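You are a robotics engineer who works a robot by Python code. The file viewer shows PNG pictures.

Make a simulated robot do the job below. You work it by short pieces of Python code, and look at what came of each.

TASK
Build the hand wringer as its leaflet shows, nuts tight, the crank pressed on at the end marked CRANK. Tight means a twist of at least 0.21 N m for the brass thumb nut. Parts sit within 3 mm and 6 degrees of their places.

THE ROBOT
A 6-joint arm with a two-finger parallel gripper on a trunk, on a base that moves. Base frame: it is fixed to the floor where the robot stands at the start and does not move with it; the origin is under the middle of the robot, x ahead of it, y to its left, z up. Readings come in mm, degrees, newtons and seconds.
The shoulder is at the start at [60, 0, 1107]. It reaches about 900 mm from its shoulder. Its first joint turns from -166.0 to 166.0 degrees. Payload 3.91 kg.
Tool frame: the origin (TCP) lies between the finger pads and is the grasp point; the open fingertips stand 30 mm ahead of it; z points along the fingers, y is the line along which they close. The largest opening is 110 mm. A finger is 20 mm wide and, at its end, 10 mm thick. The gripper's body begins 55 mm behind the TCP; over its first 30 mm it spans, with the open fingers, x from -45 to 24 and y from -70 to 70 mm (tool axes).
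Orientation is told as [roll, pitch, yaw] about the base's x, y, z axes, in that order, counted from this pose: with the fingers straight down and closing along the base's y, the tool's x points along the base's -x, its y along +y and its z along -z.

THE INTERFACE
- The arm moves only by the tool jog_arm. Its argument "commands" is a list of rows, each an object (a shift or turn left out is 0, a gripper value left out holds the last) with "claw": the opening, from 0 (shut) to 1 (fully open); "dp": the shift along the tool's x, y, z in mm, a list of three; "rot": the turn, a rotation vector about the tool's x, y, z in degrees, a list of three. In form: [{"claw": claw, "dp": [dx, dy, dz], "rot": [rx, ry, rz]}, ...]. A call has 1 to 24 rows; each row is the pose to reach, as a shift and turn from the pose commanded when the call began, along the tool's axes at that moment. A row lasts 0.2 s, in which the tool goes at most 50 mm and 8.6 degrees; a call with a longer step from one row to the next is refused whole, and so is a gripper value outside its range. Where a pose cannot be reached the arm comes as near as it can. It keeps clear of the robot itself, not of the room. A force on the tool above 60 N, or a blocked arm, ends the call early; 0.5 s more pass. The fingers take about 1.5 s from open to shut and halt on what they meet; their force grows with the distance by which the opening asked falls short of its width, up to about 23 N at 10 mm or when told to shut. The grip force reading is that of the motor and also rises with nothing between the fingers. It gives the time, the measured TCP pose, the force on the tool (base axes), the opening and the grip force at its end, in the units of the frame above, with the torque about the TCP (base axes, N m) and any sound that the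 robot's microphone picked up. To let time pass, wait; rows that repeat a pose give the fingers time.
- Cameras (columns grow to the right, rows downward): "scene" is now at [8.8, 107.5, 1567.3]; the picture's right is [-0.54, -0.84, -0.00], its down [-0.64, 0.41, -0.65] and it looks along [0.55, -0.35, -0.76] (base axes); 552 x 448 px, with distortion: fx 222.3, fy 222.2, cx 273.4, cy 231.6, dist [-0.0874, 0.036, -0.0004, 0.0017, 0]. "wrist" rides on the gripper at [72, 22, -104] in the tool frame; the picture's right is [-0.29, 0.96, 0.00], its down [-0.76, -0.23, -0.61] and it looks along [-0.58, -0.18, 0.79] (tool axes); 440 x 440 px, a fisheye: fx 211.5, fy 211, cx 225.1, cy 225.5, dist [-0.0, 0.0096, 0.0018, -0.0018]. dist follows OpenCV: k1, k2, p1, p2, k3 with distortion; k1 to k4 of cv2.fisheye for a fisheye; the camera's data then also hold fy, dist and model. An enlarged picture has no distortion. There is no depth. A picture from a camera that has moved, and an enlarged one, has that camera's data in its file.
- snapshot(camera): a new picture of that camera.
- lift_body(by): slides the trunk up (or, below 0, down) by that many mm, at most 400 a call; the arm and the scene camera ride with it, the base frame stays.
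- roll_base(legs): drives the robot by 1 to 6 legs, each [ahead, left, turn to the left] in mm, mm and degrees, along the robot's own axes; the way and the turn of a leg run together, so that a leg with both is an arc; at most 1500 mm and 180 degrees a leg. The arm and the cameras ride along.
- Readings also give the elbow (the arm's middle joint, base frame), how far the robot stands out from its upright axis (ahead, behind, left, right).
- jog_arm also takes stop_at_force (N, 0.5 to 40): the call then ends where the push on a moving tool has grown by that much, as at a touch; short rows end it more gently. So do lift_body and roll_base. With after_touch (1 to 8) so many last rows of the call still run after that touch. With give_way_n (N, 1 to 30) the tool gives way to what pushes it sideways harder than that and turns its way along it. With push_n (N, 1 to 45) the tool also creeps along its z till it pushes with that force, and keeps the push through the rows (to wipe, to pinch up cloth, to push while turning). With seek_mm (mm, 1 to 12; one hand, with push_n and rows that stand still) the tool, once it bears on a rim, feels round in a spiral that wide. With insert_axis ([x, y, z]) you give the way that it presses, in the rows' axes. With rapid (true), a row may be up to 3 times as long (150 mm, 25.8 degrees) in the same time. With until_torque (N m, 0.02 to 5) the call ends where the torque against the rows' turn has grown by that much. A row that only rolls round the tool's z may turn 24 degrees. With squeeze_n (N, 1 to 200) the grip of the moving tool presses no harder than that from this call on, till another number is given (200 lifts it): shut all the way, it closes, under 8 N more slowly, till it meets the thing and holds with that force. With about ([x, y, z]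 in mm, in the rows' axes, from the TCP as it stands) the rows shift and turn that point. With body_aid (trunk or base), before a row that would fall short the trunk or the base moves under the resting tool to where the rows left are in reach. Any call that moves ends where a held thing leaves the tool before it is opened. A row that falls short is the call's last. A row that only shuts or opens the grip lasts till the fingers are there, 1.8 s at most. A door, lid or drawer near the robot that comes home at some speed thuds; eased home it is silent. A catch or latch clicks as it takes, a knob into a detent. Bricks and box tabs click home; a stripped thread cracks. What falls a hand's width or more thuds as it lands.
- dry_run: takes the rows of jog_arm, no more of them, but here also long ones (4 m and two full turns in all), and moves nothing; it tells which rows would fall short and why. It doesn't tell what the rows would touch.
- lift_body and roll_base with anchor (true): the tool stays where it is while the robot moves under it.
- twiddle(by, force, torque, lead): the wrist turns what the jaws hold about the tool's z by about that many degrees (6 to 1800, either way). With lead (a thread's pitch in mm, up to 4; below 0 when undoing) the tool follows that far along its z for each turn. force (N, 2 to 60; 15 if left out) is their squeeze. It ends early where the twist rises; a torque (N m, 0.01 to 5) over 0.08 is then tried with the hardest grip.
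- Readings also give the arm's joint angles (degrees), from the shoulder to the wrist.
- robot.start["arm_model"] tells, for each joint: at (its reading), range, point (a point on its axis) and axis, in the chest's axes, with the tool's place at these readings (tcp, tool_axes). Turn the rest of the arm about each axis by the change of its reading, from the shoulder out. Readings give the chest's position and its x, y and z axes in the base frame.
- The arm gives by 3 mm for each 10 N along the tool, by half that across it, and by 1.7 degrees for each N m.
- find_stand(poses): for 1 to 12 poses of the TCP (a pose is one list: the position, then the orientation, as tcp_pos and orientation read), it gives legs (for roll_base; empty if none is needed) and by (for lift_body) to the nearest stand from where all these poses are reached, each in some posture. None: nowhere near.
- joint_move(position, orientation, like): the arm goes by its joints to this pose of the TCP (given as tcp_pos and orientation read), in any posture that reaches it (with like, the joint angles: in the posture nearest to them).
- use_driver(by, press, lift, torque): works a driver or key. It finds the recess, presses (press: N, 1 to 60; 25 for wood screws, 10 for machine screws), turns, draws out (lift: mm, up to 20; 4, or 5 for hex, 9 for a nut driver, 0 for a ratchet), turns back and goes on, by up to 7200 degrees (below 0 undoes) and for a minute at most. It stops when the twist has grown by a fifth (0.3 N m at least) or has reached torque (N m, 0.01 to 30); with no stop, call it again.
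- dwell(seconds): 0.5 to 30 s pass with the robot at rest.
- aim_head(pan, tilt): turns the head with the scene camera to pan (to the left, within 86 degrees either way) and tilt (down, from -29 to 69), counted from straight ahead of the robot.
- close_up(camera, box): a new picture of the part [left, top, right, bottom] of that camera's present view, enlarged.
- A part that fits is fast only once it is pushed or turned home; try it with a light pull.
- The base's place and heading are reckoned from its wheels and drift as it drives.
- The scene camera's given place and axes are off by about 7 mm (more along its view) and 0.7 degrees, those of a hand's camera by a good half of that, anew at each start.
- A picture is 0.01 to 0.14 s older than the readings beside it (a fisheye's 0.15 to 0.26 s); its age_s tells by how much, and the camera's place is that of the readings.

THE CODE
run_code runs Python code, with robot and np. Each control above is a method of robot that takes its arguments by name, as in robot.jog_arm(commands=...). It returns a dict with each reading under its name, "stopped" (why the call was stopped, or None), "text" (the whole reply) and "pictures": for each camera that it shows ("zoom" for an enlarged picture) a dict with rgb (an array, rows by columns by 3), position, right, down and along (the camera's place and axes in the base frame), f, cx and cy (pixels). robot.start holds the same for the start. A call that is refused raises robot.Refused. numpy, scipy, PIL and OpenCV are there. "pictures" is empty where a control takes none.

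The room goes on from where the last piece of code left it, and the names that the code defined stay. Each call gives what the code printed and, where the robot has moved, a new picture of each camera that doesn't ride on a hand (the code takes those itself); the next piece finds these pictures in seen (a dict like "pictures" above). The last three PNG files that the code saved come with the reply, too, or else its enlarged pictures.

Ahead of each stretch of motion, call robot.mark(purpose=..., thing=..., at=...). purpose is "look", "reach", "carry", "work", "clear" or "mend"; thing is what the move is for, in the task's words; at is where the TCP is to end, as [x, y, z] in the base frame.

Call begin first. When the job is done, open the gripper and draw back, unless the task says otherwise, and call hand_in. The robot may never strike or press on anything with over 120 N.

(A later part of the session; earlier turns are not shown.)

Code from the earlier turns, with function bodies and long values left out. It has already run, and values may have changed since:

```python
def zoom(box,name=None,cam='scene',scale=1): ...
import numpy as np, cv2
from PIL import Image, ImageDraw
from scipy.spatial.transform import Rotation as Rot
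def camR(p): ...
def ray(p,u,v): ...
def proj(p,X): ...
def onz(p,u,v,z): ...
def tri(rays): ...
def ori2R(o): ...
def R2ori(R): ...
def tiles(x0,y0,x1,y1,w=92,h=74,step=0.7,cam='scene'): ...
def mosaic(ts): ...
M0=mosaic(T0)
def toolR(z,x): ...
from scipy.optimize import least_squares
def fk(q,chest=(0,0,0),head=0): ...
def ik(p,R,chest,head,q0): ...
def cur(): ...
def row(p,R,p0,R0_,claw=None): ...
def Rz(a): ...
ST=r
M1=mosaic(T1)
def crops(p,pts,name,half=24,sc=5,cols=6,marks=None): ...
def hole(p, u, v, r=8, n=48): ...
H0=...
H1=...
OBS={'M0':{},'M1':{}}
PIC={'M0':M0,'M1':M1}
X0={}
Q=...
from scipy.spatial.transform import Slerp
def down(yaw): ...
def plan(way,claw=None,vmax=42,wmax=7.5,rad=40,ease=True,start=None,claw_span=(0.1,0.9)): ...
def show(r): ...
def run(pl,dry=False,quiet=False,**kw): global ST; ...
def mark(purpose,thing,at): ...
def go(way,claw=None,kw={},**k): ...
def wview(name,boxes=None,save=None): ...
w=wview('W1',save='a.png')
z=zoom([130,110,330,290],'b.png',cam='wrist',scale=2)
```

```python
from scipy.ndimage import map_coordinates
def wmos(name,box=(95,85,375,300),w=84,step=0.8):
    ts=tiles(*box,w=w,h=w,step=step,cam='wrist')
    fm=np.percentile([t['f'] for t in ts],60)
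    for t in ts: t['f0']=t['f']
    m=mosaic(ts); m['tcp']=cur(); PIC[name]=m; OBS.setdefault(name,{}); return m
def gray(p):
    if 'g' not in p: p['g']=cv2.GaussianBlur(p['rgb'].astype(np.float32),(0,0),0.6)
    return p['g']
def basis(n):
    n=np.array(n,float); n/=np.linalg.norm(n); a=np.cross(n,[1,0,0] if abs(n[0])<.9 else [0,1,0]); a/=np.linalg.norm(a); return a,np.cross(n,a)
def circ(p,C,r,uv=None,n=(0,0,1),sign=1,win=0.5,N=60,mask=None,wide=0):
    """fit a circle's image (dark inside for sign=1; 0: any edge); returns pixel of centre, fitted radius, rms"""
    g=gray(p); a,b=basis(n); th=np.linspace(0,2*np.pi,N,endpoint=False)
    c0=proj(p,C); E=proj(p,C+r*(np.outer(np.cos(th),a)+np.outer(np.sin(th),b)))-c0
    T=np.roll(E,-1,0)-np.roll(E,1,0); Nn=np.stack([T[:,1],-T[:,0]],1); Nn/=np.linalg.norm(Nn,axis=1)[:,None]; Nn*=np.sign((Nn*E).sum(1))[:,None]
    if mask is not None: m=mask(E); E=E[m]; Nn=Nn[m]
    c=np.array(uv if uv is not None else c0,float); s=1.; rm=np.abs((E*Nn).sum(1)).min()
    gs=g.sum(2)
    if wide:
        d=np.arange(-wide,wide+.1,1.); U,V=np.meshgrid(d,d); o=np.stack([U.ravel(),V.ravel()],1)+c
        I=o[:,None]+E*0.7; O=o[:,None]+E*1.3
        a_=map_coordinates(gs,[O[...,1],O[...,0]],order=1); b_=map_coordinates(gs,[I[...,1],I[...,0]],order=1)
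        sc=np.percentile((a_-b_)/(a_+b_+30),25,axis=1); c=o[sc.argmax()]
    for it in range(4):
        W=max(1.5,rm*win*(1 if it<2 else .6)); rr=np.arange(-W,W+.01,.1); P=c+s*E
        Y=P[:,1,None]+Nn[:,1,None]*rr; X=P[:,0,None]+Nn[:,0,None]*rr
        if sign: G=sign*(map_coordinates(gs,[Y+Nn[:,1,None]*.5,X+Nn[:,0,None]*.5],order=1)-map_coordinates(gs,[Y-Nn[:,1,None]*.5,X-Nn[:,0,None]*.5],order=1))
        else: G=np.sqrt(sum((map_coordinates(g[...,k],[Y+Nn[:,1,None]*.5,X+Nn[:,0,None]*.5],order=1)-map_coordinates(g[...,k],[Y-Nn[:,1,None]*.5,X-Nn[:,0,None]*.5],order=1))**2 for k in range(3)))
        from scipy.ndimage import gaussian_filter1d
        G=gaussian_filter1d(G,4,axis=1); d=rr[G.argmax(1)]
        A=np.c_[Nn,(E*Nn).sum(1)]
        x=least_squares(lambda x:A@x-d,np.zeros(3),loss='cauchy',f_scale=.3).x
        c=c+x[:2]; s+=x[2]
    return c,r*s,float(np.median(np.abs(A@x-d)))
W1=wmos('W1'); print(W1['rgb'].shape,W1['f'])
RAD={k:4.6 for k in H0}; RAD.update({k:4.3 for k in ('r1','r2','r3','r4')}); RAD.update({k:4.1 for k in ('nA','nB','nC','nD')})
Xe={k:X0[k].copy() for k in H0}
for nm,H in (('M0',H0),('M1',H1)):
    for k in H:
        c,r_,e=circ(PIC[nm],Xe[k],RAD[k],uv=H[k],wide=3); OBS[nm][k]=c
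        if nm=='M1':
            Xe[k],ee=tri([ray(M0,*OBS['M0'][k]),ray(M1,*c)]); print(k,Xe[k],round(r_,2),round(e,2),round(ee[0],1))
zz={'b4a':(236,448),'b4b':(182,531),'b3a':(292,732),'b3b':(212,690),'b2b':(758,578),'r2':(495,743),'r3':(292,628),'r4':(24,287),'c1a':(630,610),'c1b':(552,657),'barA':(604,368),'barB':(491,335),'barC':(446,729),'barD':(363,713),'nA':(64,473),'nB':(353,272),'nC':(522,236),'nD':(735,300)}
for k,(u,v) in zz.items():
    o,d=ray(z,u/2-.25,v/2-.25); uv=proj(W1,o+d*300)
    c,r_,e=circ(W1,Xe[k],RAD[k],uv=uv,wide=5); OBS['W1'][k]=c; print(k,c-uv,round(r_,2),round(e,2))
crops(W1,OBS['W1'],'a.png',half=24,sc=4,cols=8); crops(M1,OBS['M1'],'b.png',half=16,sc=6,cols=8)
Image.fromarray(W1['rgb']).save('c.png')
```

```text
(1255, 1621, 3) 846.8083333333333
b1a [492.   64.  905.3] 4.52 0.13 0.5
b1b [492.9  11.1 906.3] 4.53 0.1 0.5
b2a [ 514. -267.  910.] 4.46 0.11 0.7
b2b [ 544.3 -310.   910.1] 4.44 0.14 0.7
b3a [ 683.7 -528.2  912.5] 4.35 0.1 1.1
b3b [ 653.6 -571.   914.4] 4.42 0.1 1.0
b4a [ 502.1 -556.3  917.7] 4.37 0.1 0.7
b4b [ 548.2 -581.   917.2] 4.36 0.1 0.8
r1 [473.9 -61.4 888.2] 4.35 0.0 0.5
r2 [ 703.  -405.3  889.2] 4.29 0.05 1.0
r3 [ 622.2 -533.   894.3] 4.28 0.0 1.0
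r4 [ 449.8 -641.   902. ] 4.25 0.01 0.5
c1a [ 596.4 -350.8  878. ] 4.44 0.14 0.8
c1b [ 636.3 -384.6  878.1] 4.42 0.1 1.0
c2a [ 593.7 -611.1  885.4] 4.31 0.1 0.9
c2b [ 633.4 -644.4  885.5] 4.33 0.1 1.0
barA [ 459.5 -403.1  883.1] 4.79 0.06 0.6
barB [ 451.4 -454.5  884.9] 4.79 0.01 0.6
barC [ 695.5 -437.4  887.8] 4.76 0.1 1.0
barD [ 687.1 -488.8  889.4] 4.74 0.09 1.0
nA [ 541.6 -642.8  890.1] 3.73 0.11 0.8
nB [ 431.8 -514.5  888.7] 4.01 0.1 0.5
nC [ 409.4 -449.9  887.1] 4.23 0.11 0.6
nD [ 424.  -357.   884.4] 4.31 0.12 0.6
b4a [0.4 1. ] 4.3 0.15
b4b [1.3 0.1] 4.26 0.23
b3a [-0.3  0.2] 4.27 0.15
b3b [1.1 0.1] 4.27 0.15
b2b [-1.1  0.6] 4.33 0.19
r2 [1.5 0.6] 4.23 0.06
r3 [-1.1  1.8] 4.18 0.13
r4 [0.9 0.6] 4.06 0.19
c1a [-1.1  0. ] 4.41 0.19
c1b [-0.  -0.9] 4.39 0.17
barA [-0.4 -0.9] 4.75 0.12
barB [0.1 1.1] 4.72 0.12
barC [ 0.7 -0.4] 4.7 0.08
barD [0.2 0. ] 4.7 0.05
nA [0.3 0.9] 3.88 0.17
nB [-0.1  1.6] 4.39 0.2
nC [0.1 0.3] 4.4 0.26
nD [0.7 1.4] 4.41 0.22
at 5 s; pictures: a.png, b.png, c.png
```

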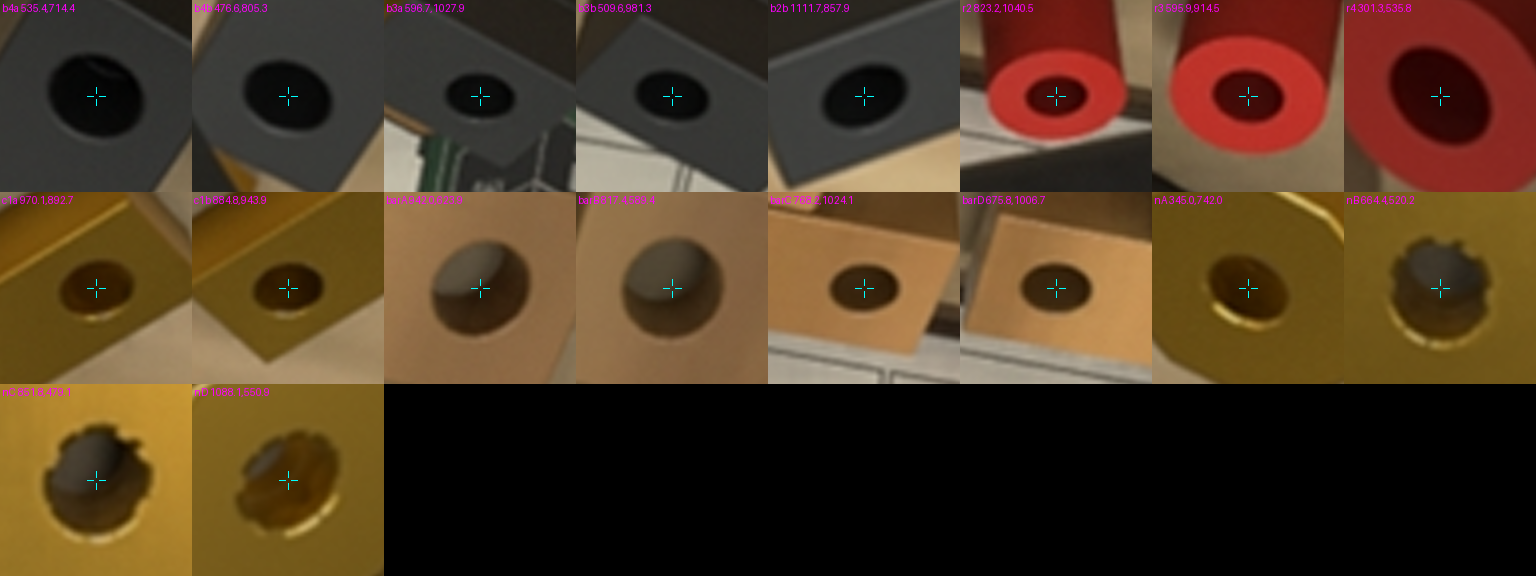

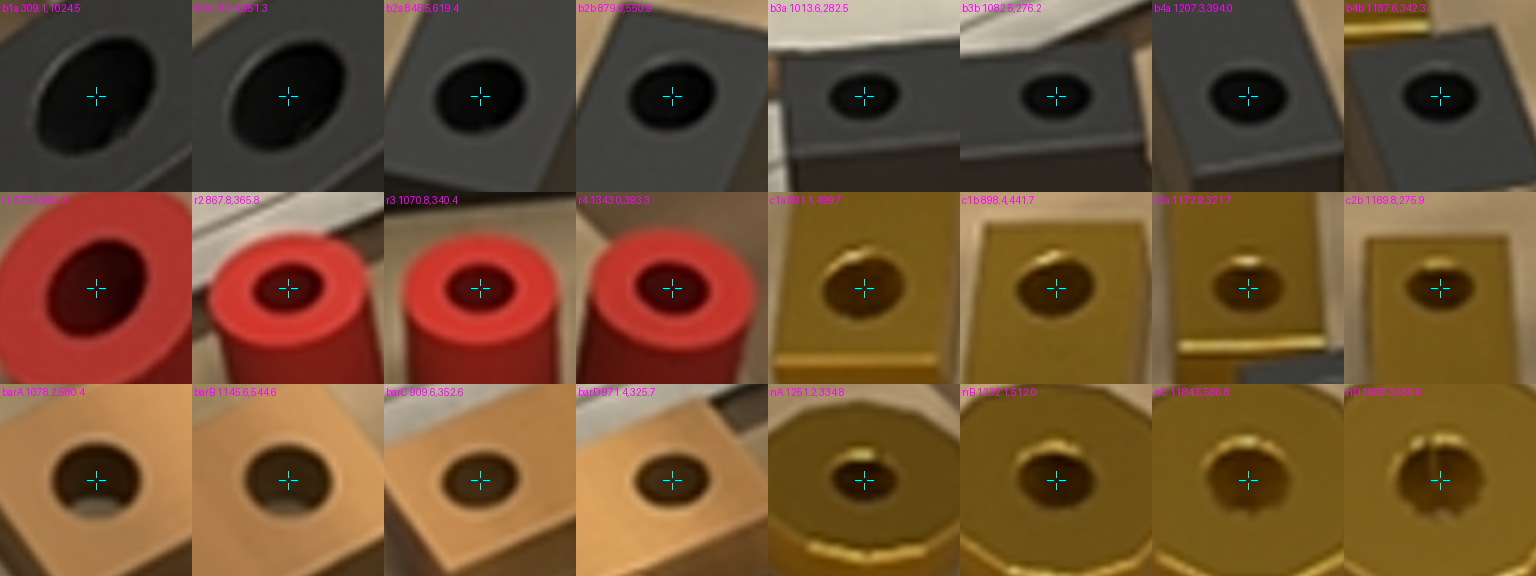

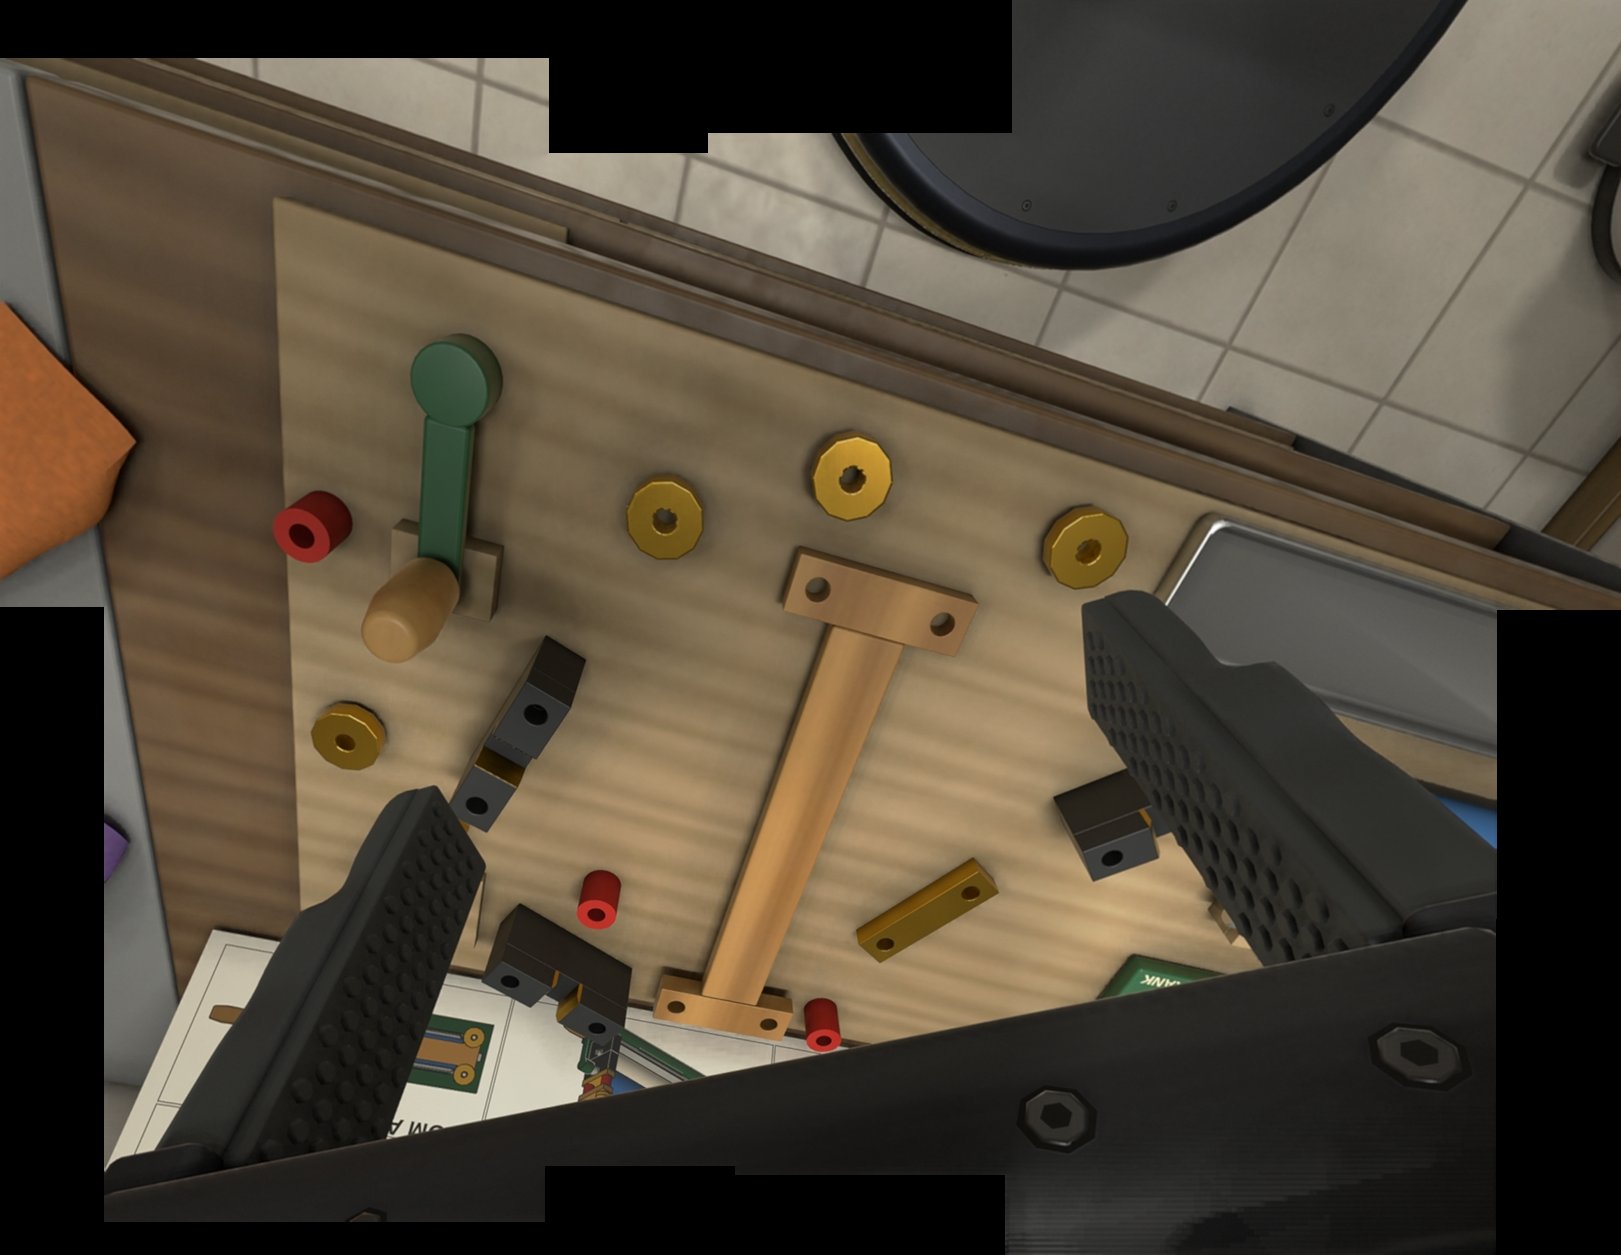

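```python
GROUPS=[['b1a','b1b','b2a','b2b','b3a','b3b','b4a','b4b'],['r1','r2','r3','r4'],['c1a','c1b','c2a','c2b'],['barA','barB','barC','barD'],['tipLB','tipLF','tipRB','tipRF']]
SIG={}   # per point pixel sigma
for k in ('nA','nB','nC','nD'): SIG[k]=1.0
for k in ('c1a','c1b','c2a','c2b'): SIG[k]=0.5
CAL={'S':np.zeros(7),'W':np.zeros(7)}; VIEW={}
def corr(p,c,v=None):
    q=dict(p); R=camR(p); pos=np.array(p['position'],float)+R@c[:3]; R=R@Rot.from_rotvec(c[3:6],degrees=True).as_matrix()
    if v is not None:
        dR=Rot.from_rotvec(v[3:6],degrees=True).as_matrix(); piv=p['tcp'][0] if 'tcp' in p else pos
        pos=piv+dR@(pos-piv)+v[:3]; R=dR@R
    q.update(position=pos,right=R[:,0],down=R[:,1],along=R[:,2],f=p['f']*(1+c[6]/100))
    if 'fy' in p: q['fy']=p['fy']*(1+c[6]/100)
    return q
def cam(p,name=None):
    if isinstance(p,str): name=p; p=PIC[name]
    return corr(p,CAL['W' if 'tcp' in p else 'S'],VIEW.get(name))
FING=[]  # (view, sx, sy, opening, uv)
FP=np.array([10.,30.,0.])
def BA(verbose=True,sv=(0.3,0.08),use=None):
    global FP
    views=[v for v in OBS if OBS[v] and (use is None or v in use)]
    cnt={}
    for v in views:
        for k in OBS[v]: cnt[k]=cnt.get(k,0)+1
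    keys=[k for k in cnt if cnt[k]>=2]
    for k in keys:
        if k not in Xe: Xe[k]=tri([ray(cam(v),*OBS[v][k]) for v in views if k in OBS[v]])[0]
    ki={k:i for i,k in enumerate(keys)}; nv=len(views)
    x0=np.r_[CAL['S'],CAL['W'],FP,np.concatenate([VIEW.get(v,np.zeros(6)) for v in views]),np.concatenate([Xe[k] for k in keys])]
    dat=[([ki[k] for k in OBS[v] if k in ki],np.array([OBS[v][k] for k in OBS[v] if k in ki]),np.array([SIG.get(k,.3) for k in OBS[v] if k in ki]),[k for k in OBS[v] if k in ki]) for v in views]
    def f(x,rep=False):
        S=x[:7]; W=x[7:14]; fp=x[14:17]; V=x[17:17+6*nv].reshape(nv,6); X=x[17+6*nv:].reshape(-1,3)
        res=[S/[5,5,8,.5,.5,.5,.3],W/[3,3,3,.35,.35,.35,.3],(fp-[10,30,0])/[1.5,.7,.7]]
        for v,vv,(idx,uv,sg,ks) in zip(views,V,dat):
            p=PIC[v]; isw='tcp' in p
            res.append(vv/([8,8,1,.1,.1,1] if v=='M0' else [sv[0]]*3+[sv[1]]*3 if isw else [.3]*3+[.03]*3))
            if not len(idx): continue
            e=np.atleast_2d(proj(corr(p,W if isw else S,vv),X[idx]))-uv
            res.append((e/sg[:,None]).ravel())
            if rep: print(v,'pose',vv.round(2).tolist(),'rms %.2f'%np.sqrt((e**2).mean()),[(k,a.round(1).tolist()) for k,a,s_ in zip(ks,e,sg) if np.abs(a).max()>3*s_])
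        for v,sx,sy,op,uv in FING:
            p=PIC[v]; t,R=p['tcp']; e=proj(corr(p,W),t+R@[sx*fp[0],sy*(op/2+fp[2]),fp[1]])-uv; res.append(e/2.)
            if rep: print('finger',e)
        for g in GROUPS:
            zs=X[[ki[k] for k in g if k in ki],2]
            if len(zs)>1: res.append((zs-zs.mean())/.25)
        return np.concatenate(res)
    s=least_squares(f,x0,loss='soft_l1',f_scale=2,x_scale='jac'); x=s.x
    CAL['S']=x[:7]; CAL['W']=x[7:14]; FP=x[14:17]
    for v,vv in zip(views,x[17:17+6*nv].reshape(nv,6)): VIEW[v]=vv
    for k,X in zip(keys,x[17+6*nv:].reshape(-1,3)): Xe[k]=X
    sd=np.sqrt(np.diag(np.linalg.inv(s.jac.T@s.jac)))
    if verbose:
        f(x,True); print('S',CAL['S'].round(2).tolist(),'\nW',CAL['W'].round(2).tolist(),'sd',sd[7:14].round(2).tolist(),'FP',FP)
    return dict(zip(keys,sd[17+6*nv:].reshape(-1,3)))
ff={'L+':(435,787),'L-':(485.5,867),'R+':(1082,604),'R-':(1089,707)}
crops(W1,ff,'a.png',half=30,sc=5)
FING=[('W1',1,-1,110.2,np.array(ff['L+'])),('W1',-1,-1,110.2,np.array(ff['L-'])),('W1',1,1,110.2,np.array(ff['R+'])),('W1',-1,1,110.2,np.array(ff['R-']))]
sd=BA()
for k in H0: print(k,Xe[k],sd[k])
```

```text
M0 pose [-1.97, -2.29, 0.42, 0.07, 0.02, -0.03] rms 0.29 [('r4', [-0.1, 1.0])]
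M1 pose [0.02, -0.01, -0.03, -0.0, -0.0, 0.0] rms 0.21 []
W1 pose [-0.02, 0.01, -0.01, -0.01, 0.03, -0.01] rms 0.29 []
finger [ 0.8 -0.3]
finger [-0.7 -0.9]
finger [-0.4 -0.1]
finger [0.1 1.2]
S [-1.63, -8.09, 5.8, -0.03, -0.74, -0.01, -0.22] 
W [-1.47, -1.99, 5.96, 1.01, -0.32, 0.37, 0.07] sd [0.56, 0.77, 2.08, 0.22, 0.19, 0.14, 0.29] FP [ 9.4 29.8  0.8]
b1a [504.1  68.5 907.2] [3.1 7.8 4.7]
b1b [505.8  15.4 907.2] [3.  7.1 4.7]
b2a [ 530.3 -264.5  907.2] [2.9 3.3 4.7]
b2b [ 560.9 -307.3  907.5] [3.2 2.8 4.7]
b3a [ 705.4 -528.4  906.5] [5.2 1.2 4.8]
b3b [ 676.4 -572.9  906.9] [4.8 1.5 4.7]
b4a [ 524.1 -559.9  907.7] [2.7 1.1 4.7]
b4b [ 571.1 -584.8  907.4] [3.4 1.4 4.7]
r1 [488.3 -57.4 886.6] [2.7 6.1 5. ]
r2 [ 722.4 -402.7  885.8] [5.4 1.9 5. ]
r3 [ 644.4 -534.1  886.5] [4.3 1.1 5. ]
r4 [ 473.2 -649.7  886.8] [2.2 2.2 5. ]
c1a [ 614.3 -348.   874.6] [4.  2.3 5.1]
c1b [ 654.9 -382.   874.4] [4.5 2.  5.2]
c2a [ 617.9 -615.2  874.5] [4.  1.9 5.2]
c2b [ 658.6 -648.9  874.5] [4.6 2.3 5.2]
barA [ 477.  -402.5  878.3] [2.2 1.5 5. ]
barB [ 469.7 -455.   878.6] [2.1 0.9 5. ]
barC [ 716.8 -435.6  882.1] [5.3 1.5 5.1]
barD [ 709.9 -488.5  882.1] [5.3 1.2 5.1]
nA [ 566.6 -649.7  876.8] [3.6 2.5 5.5]
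nB [ 451.3 -517.   879.9] [2.  0.8 5.1]
nC [ 427.5 -450.8  880. ] [1.7 1.  5.1]
nD [ 440.7 -356.   879.8] [1.9 2.1 5.1]
at 5 s; pictures: a.png
```

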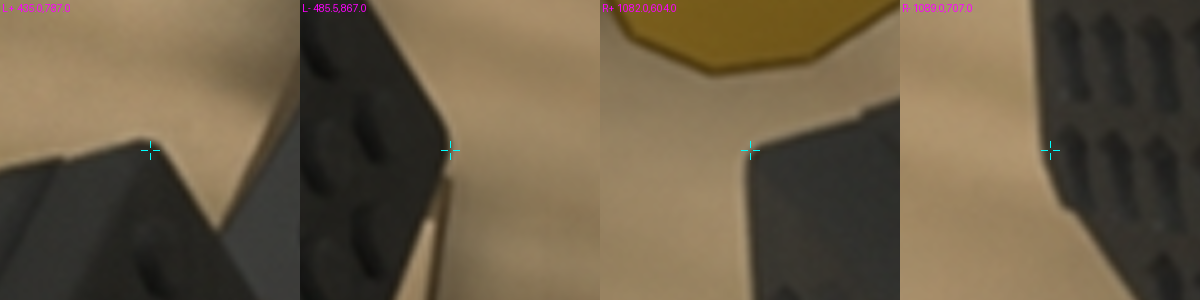

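```python
GROUPS[3]=['barA','barB']; GROUPS.append(['barC','barD'])
sd=BA(False)
tr=np.array([onz(cam('M1'),*Q[k][1],872) for k in ('tray1','tray2','tray3','tray4')]); print(tr,tr.mean(0))
tc=tr.mean(0)
mark('reach','drip tray',[tc[0],tc[1],898])
r=go([([tc[0]-5,tc[1]-25,1060],down(76)),([tc[0],tc[1],990],down(81.5))],claw=0.72,rad=60)
W2=wmos('W2',box=(70,60,400,300)); Image.fromarray(W2['rgb']).save('a.png')
```

```text
[[ 516.1 -107.6  872. ]
 [ 485.9 -319.2  872. ]
 [ 428.7 -311.5  872. ]
 [ 456.   -99.6  872. ]] [ 471.7 -209.5  872. ]
t 8.1 tcp [472.5, -207.9, 989.8] ori [0.0, 0.1, 81.2] F [1.3, 0.0, 0.7] T [0.04, -0.01, 0.02] open 78.8 grip 0.0 | stop: None | q [-9.2, 23.5, 0.0, 111.0, 0.0, 45.5, -79.7] trunk [-547.0, 43.0]
   > joints allow a turn about the tool's z of: [250.0, -90.0]
at 8 s; pictures: scene
```

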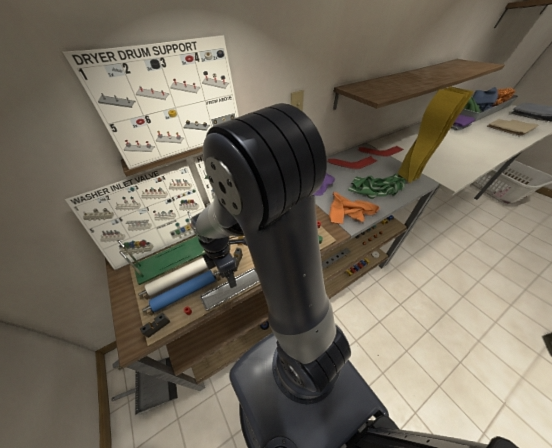

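```python
print(W2['rgb'].shape,W2['f'])
def save(p,name,mx=1500,box=None):
    im=Image.fromarray(p['rgb'] if isinstance(p,dict) else p)
    if box is not None: im=im.crop(box)
    s=min(1,mx/max(im.size)); im.resize((int(im.width*s),int(im.height*s)),Image.LANCZOS).save(name); return s
print(save(W2,'a.png'))
zoom([185,210,270,300],'b.png',scale=2)
```

```text
(2067, 2586, 3) 765.4499999999999
0.580046403712297
at 8 s; pictures: a.png, b.png
```

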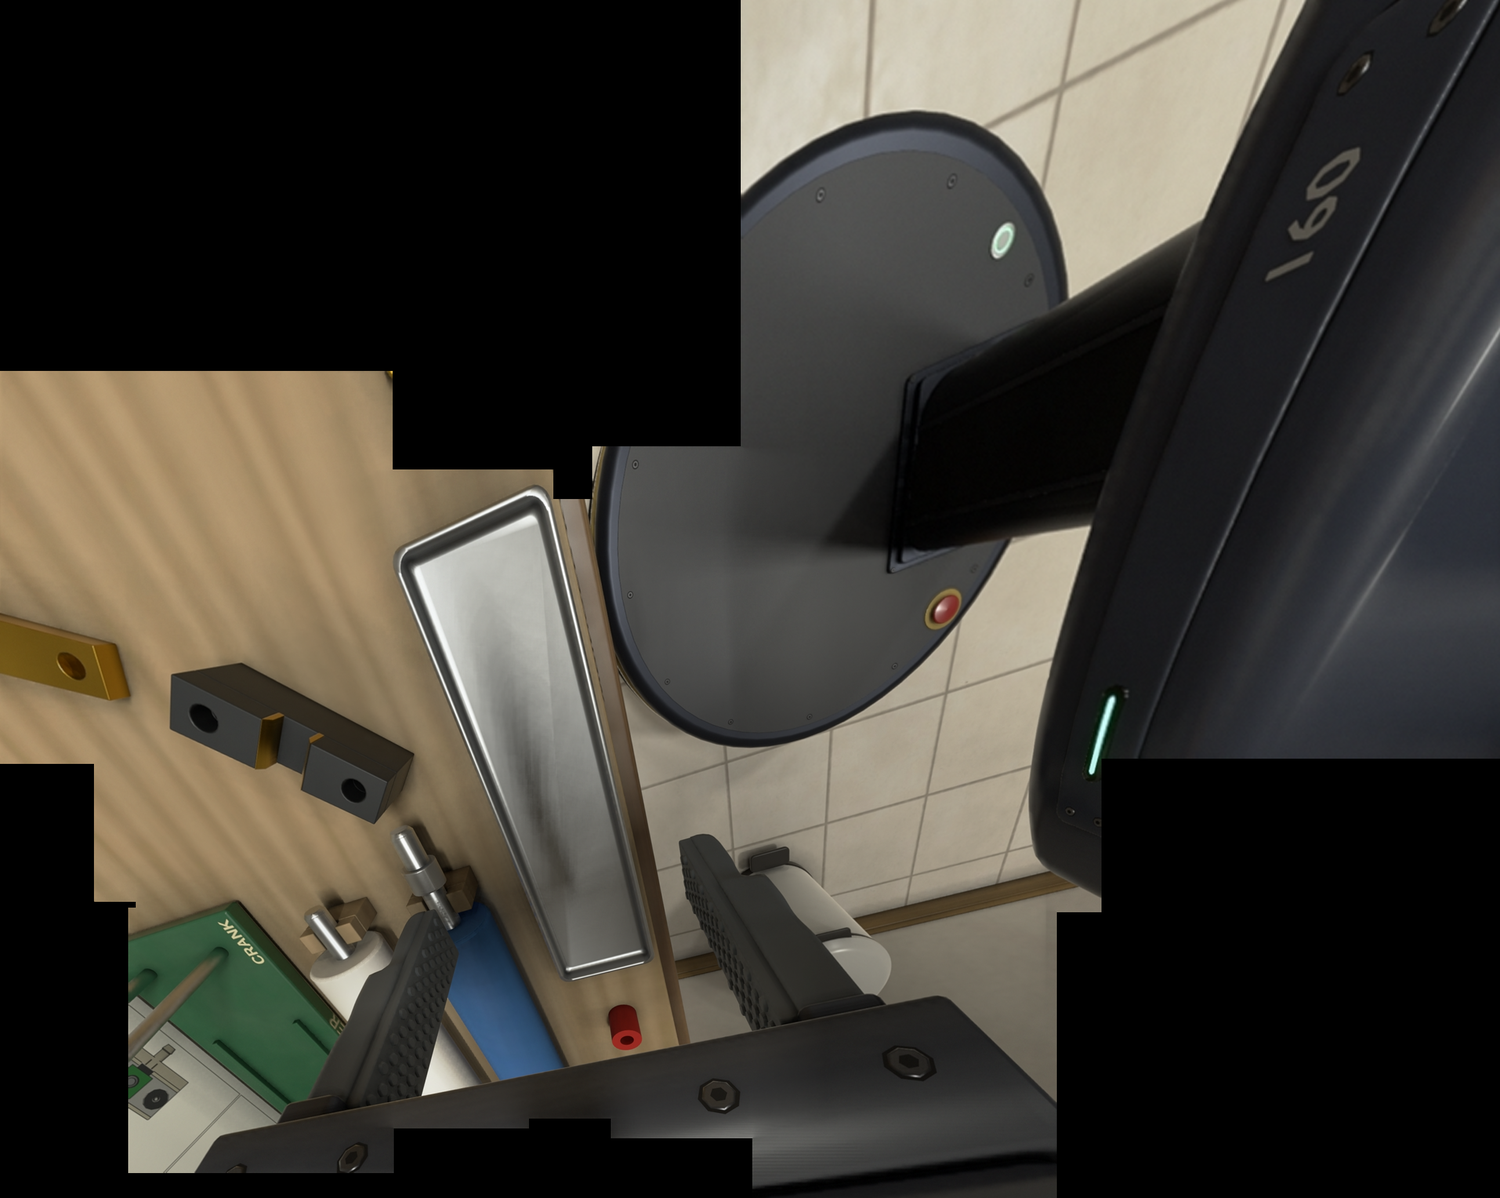

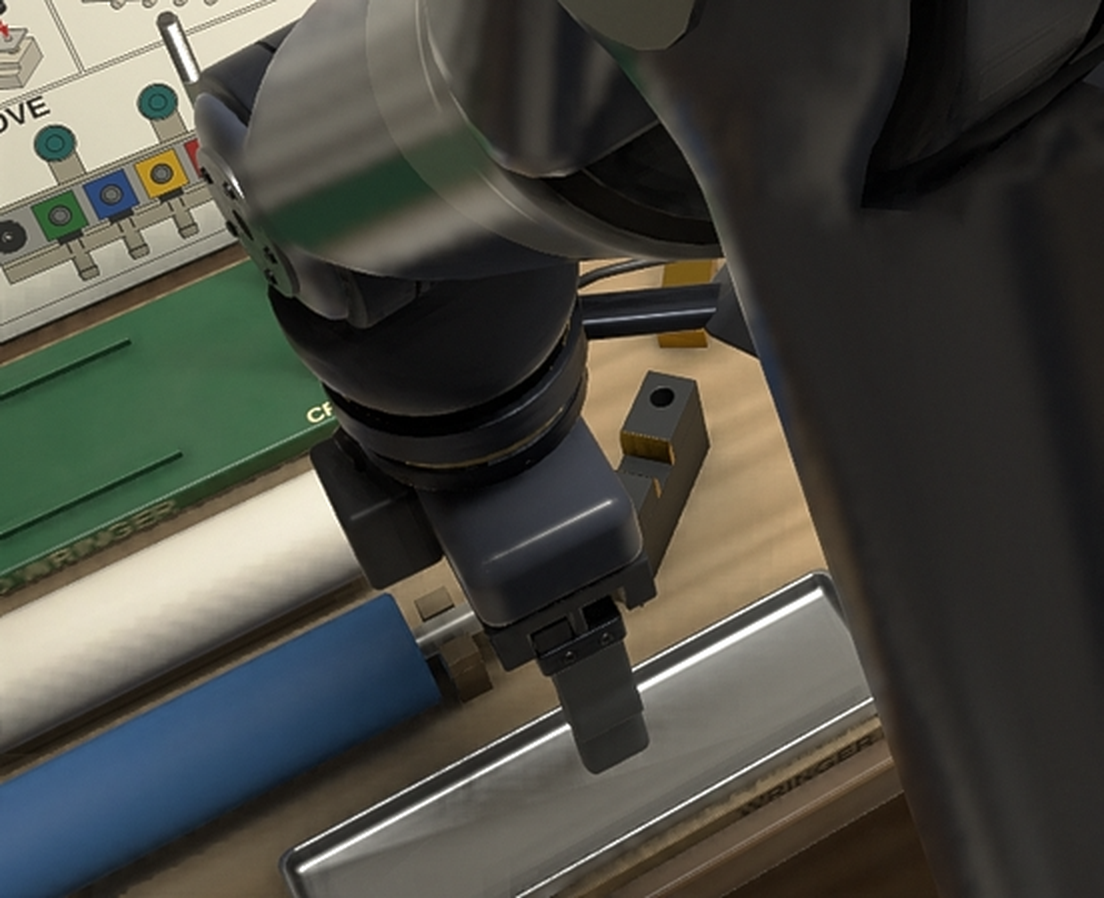

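```python
def zat(X,size=70,camera='wrist',base=None):
    base=base or robot.snapshot(camera=camera)['pictures'][camera]
    if camera=='wrist': base['tcp']=cur()
    u,v=proj(cam(base),X); H,W=base['rgb'].shape[:2]; h=size/2; hv=h*H/W
    u=np.clip(u,h,W-h); v=np.clip(v,hv,H-hv)
    p=zoom([u-h,v-hv,u+h,v+hv],cam=camera)
    if camera=='wrist': p['tcp']=cur()
    return p
def newview(name,camera='wrist'):
    b=robot.snapshot(camera=camera)['pictures'][camera]
    if camera=='wrist': b['tcp']=cur()
    v={k:b[k] for k in ('position','right','down','along')}; v.update(f=900. if camera=='wrist' else 1280.,cx=0.,cy=0.,base=b)
    if camera=='wrist': v['tcp']=cur()
    PIC[name]=v; OBS[name]={}; return b
def addobs(name,k,p,uv):
    v=PIC[name]; OBS[name][k]=(np.array(uv)-[p['cx'],p['cy']])/p['f']*v['f']+[v['cx'],v['cy']]
def addholes(name,keys,save_as=None,wide=14):
    v=PIC[name]; camera='wrist' if 'tcp' in v else 'scene'; ims=[]
    for k in keys:
        p=zat(Xe[k],60,camera,v.get('base')); q=cam(p); c0=proj(q,Xe[k])
        if not(8<c0[0]<p['rgb'].shape[1]-8 and 8<c0[1]<p['rgb'].shape[0]-8): print(k,'out'); continue
        c,r_,e=circ(q,Xe[k],RAD[k],wide=wide*p['f']/900); print(k,'d',c-c0,'r %.2f e %.2f'%(r_,e))
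        if abs(r_-RAD[k])<.7: addobs(name,k,p,c)
        ims.append((k,p,c))
    if save_as: sheet(ims,save_as)
def sheet(ims,name,half=48,sc=2.5,cols=6):
    out=Image.new('RGB',(int(2*half*sc)*min(cols,len(ims)),int(2*half*sc)*((len(ims)+cols-1)//cols)))
    for i,(k,p,c) in enumerate(ims):
        crops(p,{k:c},'_t.png',half=half,sc=sc); im=Image.open('_t.png'); out.paste(im,((i%cols)*im.width,(i//cols)*im.width))
    import os; os.remove('_t.png'); out.save(name)
def ortho(p,C,size,z,res=0.2,yaw=-8,grid=10,marks=()):
    """top-down map at height z; picture up = heading yaw"""
    w,h=size; a=np.radians(yaw); up=np.array([np.cos(a),np.sin(a),0]); rt=np.array([np.sin(a),-np.cos(a),0])
    U,V=np.meshgrid(np.arange(-w/2,w/2,res),np.arange(-h/2,h/2,res)); C=np.array([C[0],C[1],z])
    X=C+U[...,None]*rt-V[...,None]*up; uv=proj(p,X.reshape(-1,3)).reshape(*U.shape,2).astype(np.float32)
    im=cv2.remap(p['rgb'],uv[...,0],uv[...,1],cv2.INTER_CUBIC); I=Image.fromarray(im); d=ImageDraw.Draw(I)
    if grid:
        for g in np.arange(-(w//2//grid)*grid,w/2,grid):
            for g2 in np.arange(-(h//2//grid)*grid,h/2,grid):
                x,y=(g+w/2)/res,(g2+h/2)/res; d.ellipse([x-1,y-1,x+1,y+1],fill=(255,0,255) if g==0 or g2==0 else (0,255,255))
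    for m in marks:
        m=np.array([m[0],m[1],z])-C; x,y=(m@rt+w/2)/res,(-m@up+h/2)/res; d.line([x-8,y,x+8,y],fill=(255,255,0)); d.line([x,y-8,x,y+8],fill=(255,255,0))
    return I,(lambda x,y: C+(x*res-w/2)*rt-(y*res-h/2)*up)
RAD.update({k:4.5 for k in H0 if k[0] in 'bc'}); RAD.update({k:4.8 for k in H0 if k.startswith('bar')})
PIC['W2']['base']=robot.snapshot(camera='wrist')['pictures']['wrist']
addholes('W2',['b2a','b2b','c1a','c1b','r1','r2','barA','barB','nD','nC'],'a.png',wide=30)
b=PIC['W2']['base']; Image.fromarray(b['rgb']).resize((880,880),Image.LANCZOS).save('b.png')
```

```text
b2a d [ 1.8 -4.4] r 4.68 e 0.15
b2b d [ 2.9 -4.6] r 4.62 e 0.23
c1a d [ 3.7 -3.8] r 4.63 e 0.14
c1b d [ 2.1 -2.5] r 4.47 e 0.12
r1 d [-3.8 -1.4] r 4.47 e 0.09
r2 d [ 2.5 -2.9] r 4.32 e 0.09
barA d [3.3 0.3] r 4.98 e 0.10
barB out
nD d [3.4 0.2] r 4.85 e 0.21
nC out
at 8 s; pictures: a.png, b.png
```

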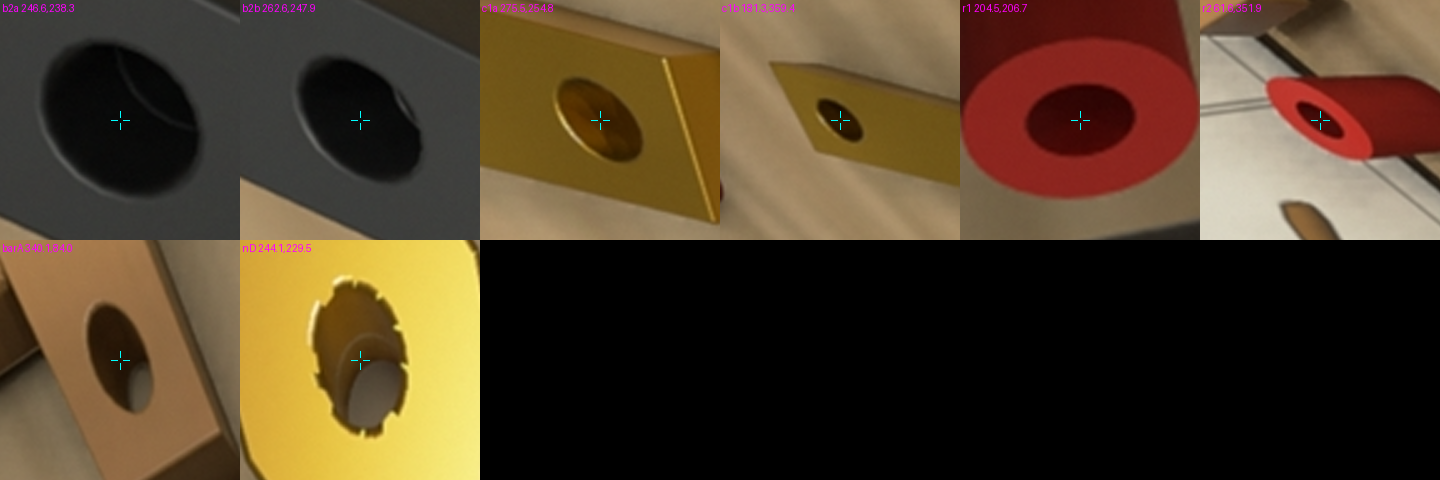

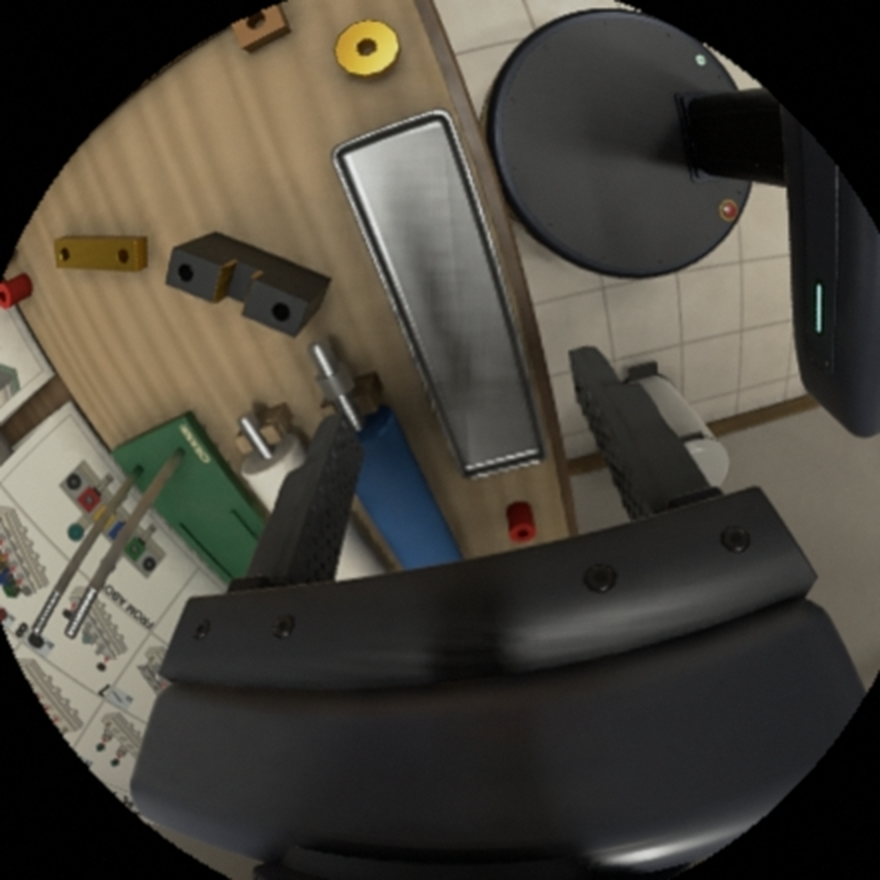

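```python
for k,a,b_ in [('tipLB',(277.3,491.3),(155.2,496.7)),('tipLF',(291.3,535.7),(168.2,564.2)),('tipRB',(615.2,397.5),(587.7,329.3)),('tipRF',(642,437.7),(615.7,381.3))]:
    OBS['M0'][k]=np.array(a); OBS['M1'][k]=np.array(b_); SIG[k]=1.0
SIG['nD']=1.5
sd=BA()
for k in Xe: print(k,Xe[k],sd[k])
for k,(a,b_) in Q.items():
    X,e=tri([ray(cam('M0'),*a),ray(cam('M1'),*b_)]); X0[k]=X; print(k,X,end='; ')
I,f1=ortho(cam('W2'),[472,-210],(260,100),873,res=.2); I2,_=ortho(cam('M1'),[472,-210],(260,100),873,res=.2)
o=Image.new('RGB',(1300,1000)); o.paste(I,(0,0)); o.paste(I2,(0,500)); o.save('a.png')
I,f2=ortho(cam('M1'),[720,-105],(320,120),876,res=.22); I2,_=ortho(cam('M0'),[720,-105],(320,120),876,res=.22)
o=Image.new('RGB',(I.width,2*I.height)); o.paste(I,(0,0)); o.paste(I2,(0,I.height)); o.save('b.png')
```

```text
M0 pose [-0.84, -0.43, -0.6, 0.03, -0.01, -0.03] rms 0.25 []
M1 pose [0.01, 0.01, 0.06, -0.0, -0.0, 0.0] rms 0.20 []
W1 pose [-0.01, -0.03, -0.05, 0.05, 0.02, -0.11] rms 0.09 []
W2 pose [-0.0, 0.02, 0.05, -0.01, -0.07, 0.11] rms 0.05 []
finger [ 0.4 -0.5]
finger [-0.4 -1.4]
finger [0. 0.]
finger [-0.1  1.4]
S [-3.42, -2.09, 0.03, 0.47, -0.83, 0.47, -0.08] 
W [-1.72, -4.13, 6.15, 0.17, -0.21, 0.46, 0.01] sd [0.34, 0.56, 1.71, 0.11, 0.11, 0.12, 0.24] FP [ 9.4 29.7  0.6]
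b1a [509.4  73.3 908.4] [0.8 1.8 1.9]
b1b [510.8  19.9 908.4] [0.7 1.6 1.9]
b2a [ 534.2 -261.5  908.4] [0.8 0.9 1.9]
b2b [ 565.2 -305.2  908.3] [0.9 0.9 1.9]
b3a [ 709.9 -528.3  908.3] [1.8 1.  1.9]
b3b [ 680.3 -572.8  908.4] [1.7 1.  1.9]
b4a [ 526.5 -558.9  908.5] [1.2 0.7 1.9]
b4b [ 573.7 -584.1  908.5] [1.4 0.8 1.9]
r1 [492.6 -53.2 888.3] [0.6 1.4 1.9]
r2 [ 727.5 -401.7  888.2] [1.6 1.1 1.9]
r3 [ 648.  -533.5  888.3] [1.6 0.9 1.9]
r4 [ 474.9 -647.7  888.3] [1.3 0.8 1.9]
c1a [ 618.9 -346.2  876. ] [1.2 0.9 1.9]
c1b [ 659.8 -380.7  876.1] [1.4 0.9 1.9]
c2a [ 621.1 -614.8  876.1] [1.7 1.  2. ]
c2b [ 662.1 -649.3  876.1] [1.9 1.1 2. ]
barA [ 481.1 -400.7  876.7] [0.9 0.6 1.9]
barB [ 473.7 -453.7  876.8] [1.  0.5 2. ]
barC [ 720.4 -434.5  885.9] [1.7 1.  2. ]
barD [ 713.  -487.5  885.9] [1.7 1.  2. ]
nA [ 568.8 -648.5  878.6] [2.  1.5 2.6]
nB [ 454.6 -515.9  878.5] [1.1 0.6 2.2]
nC [ 431.  -449.3  878.2] [0.9 0.6 2.1]
nD [ 444.6 -353.8  878.2] [0.9 0.8 2.2]
tipLB [ 768.4   12.1 1032. ] [2.2 2.1 2.1]
tipLF [ 716.5   19.7 1032. ] [1.9 2.  2.1]
tipRB [ 734.7 -226.8 1032. ] [2.1 1.5 2.1]
tipRF [ 682.6 -219.4 1032. ] [1.9 1.4 2.1]
ledge_lo [ 885.4 -112.1 1161.9]; ledge_hi [ 894.3 -115.5 1173.9]; leafTR [ 837.4 -303.9 1147.1]; leafBR [ 782.4 -310.   854.7]; leafBL [837.8 101.1 857.1]; wrBL [ 772.1 -336.   860. ]; wrBR [ 715.1 -747.9  857.2]; wrTL [ 848.  -335.3 1141.4]; tipLB [ 768.6   12.4 1031.5]; tipLF [ 713.3   19.  1033.5]; tipRB [ 733.2 -225.9 1033. ]; tipRF [ 683.6 -220.  1030.5]; footLF [716.5  19.5 880.8]; footRF [ 684.6 -219.8  878.6]; baseFL [701.3  41.  880.3]; baseFR [ 660.9 -240.1  872.6]; baseBR [ 728.4 -247.7  899.8]; tray1 [ 513.3 -108.1  875.4]; tray2 [ 482.  -317.4  877.7]; tray3 [ 429.  -312.   870.2]; tray4 [ 454.8 -100.1  872.8]; boardFL [479.9  94.5 863.5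]; boardFR [ 376.1 -648.7  863.7]; boardBR [ 705.8 -696.8  863.7]; boardBL [810.6  47.8 864. ]; wL [640.7  51.5 893.3]; wR [ 604.1 -221.3  890.1]; bL [577.4  60.4 893.6]; bR [ 535.1 -236.2  893. ]; hub [ 416.2 -588.2  887.2]; handle [ 484.4 -599.6  943.8];
at 8 s; pictures: a.png, b.png
```

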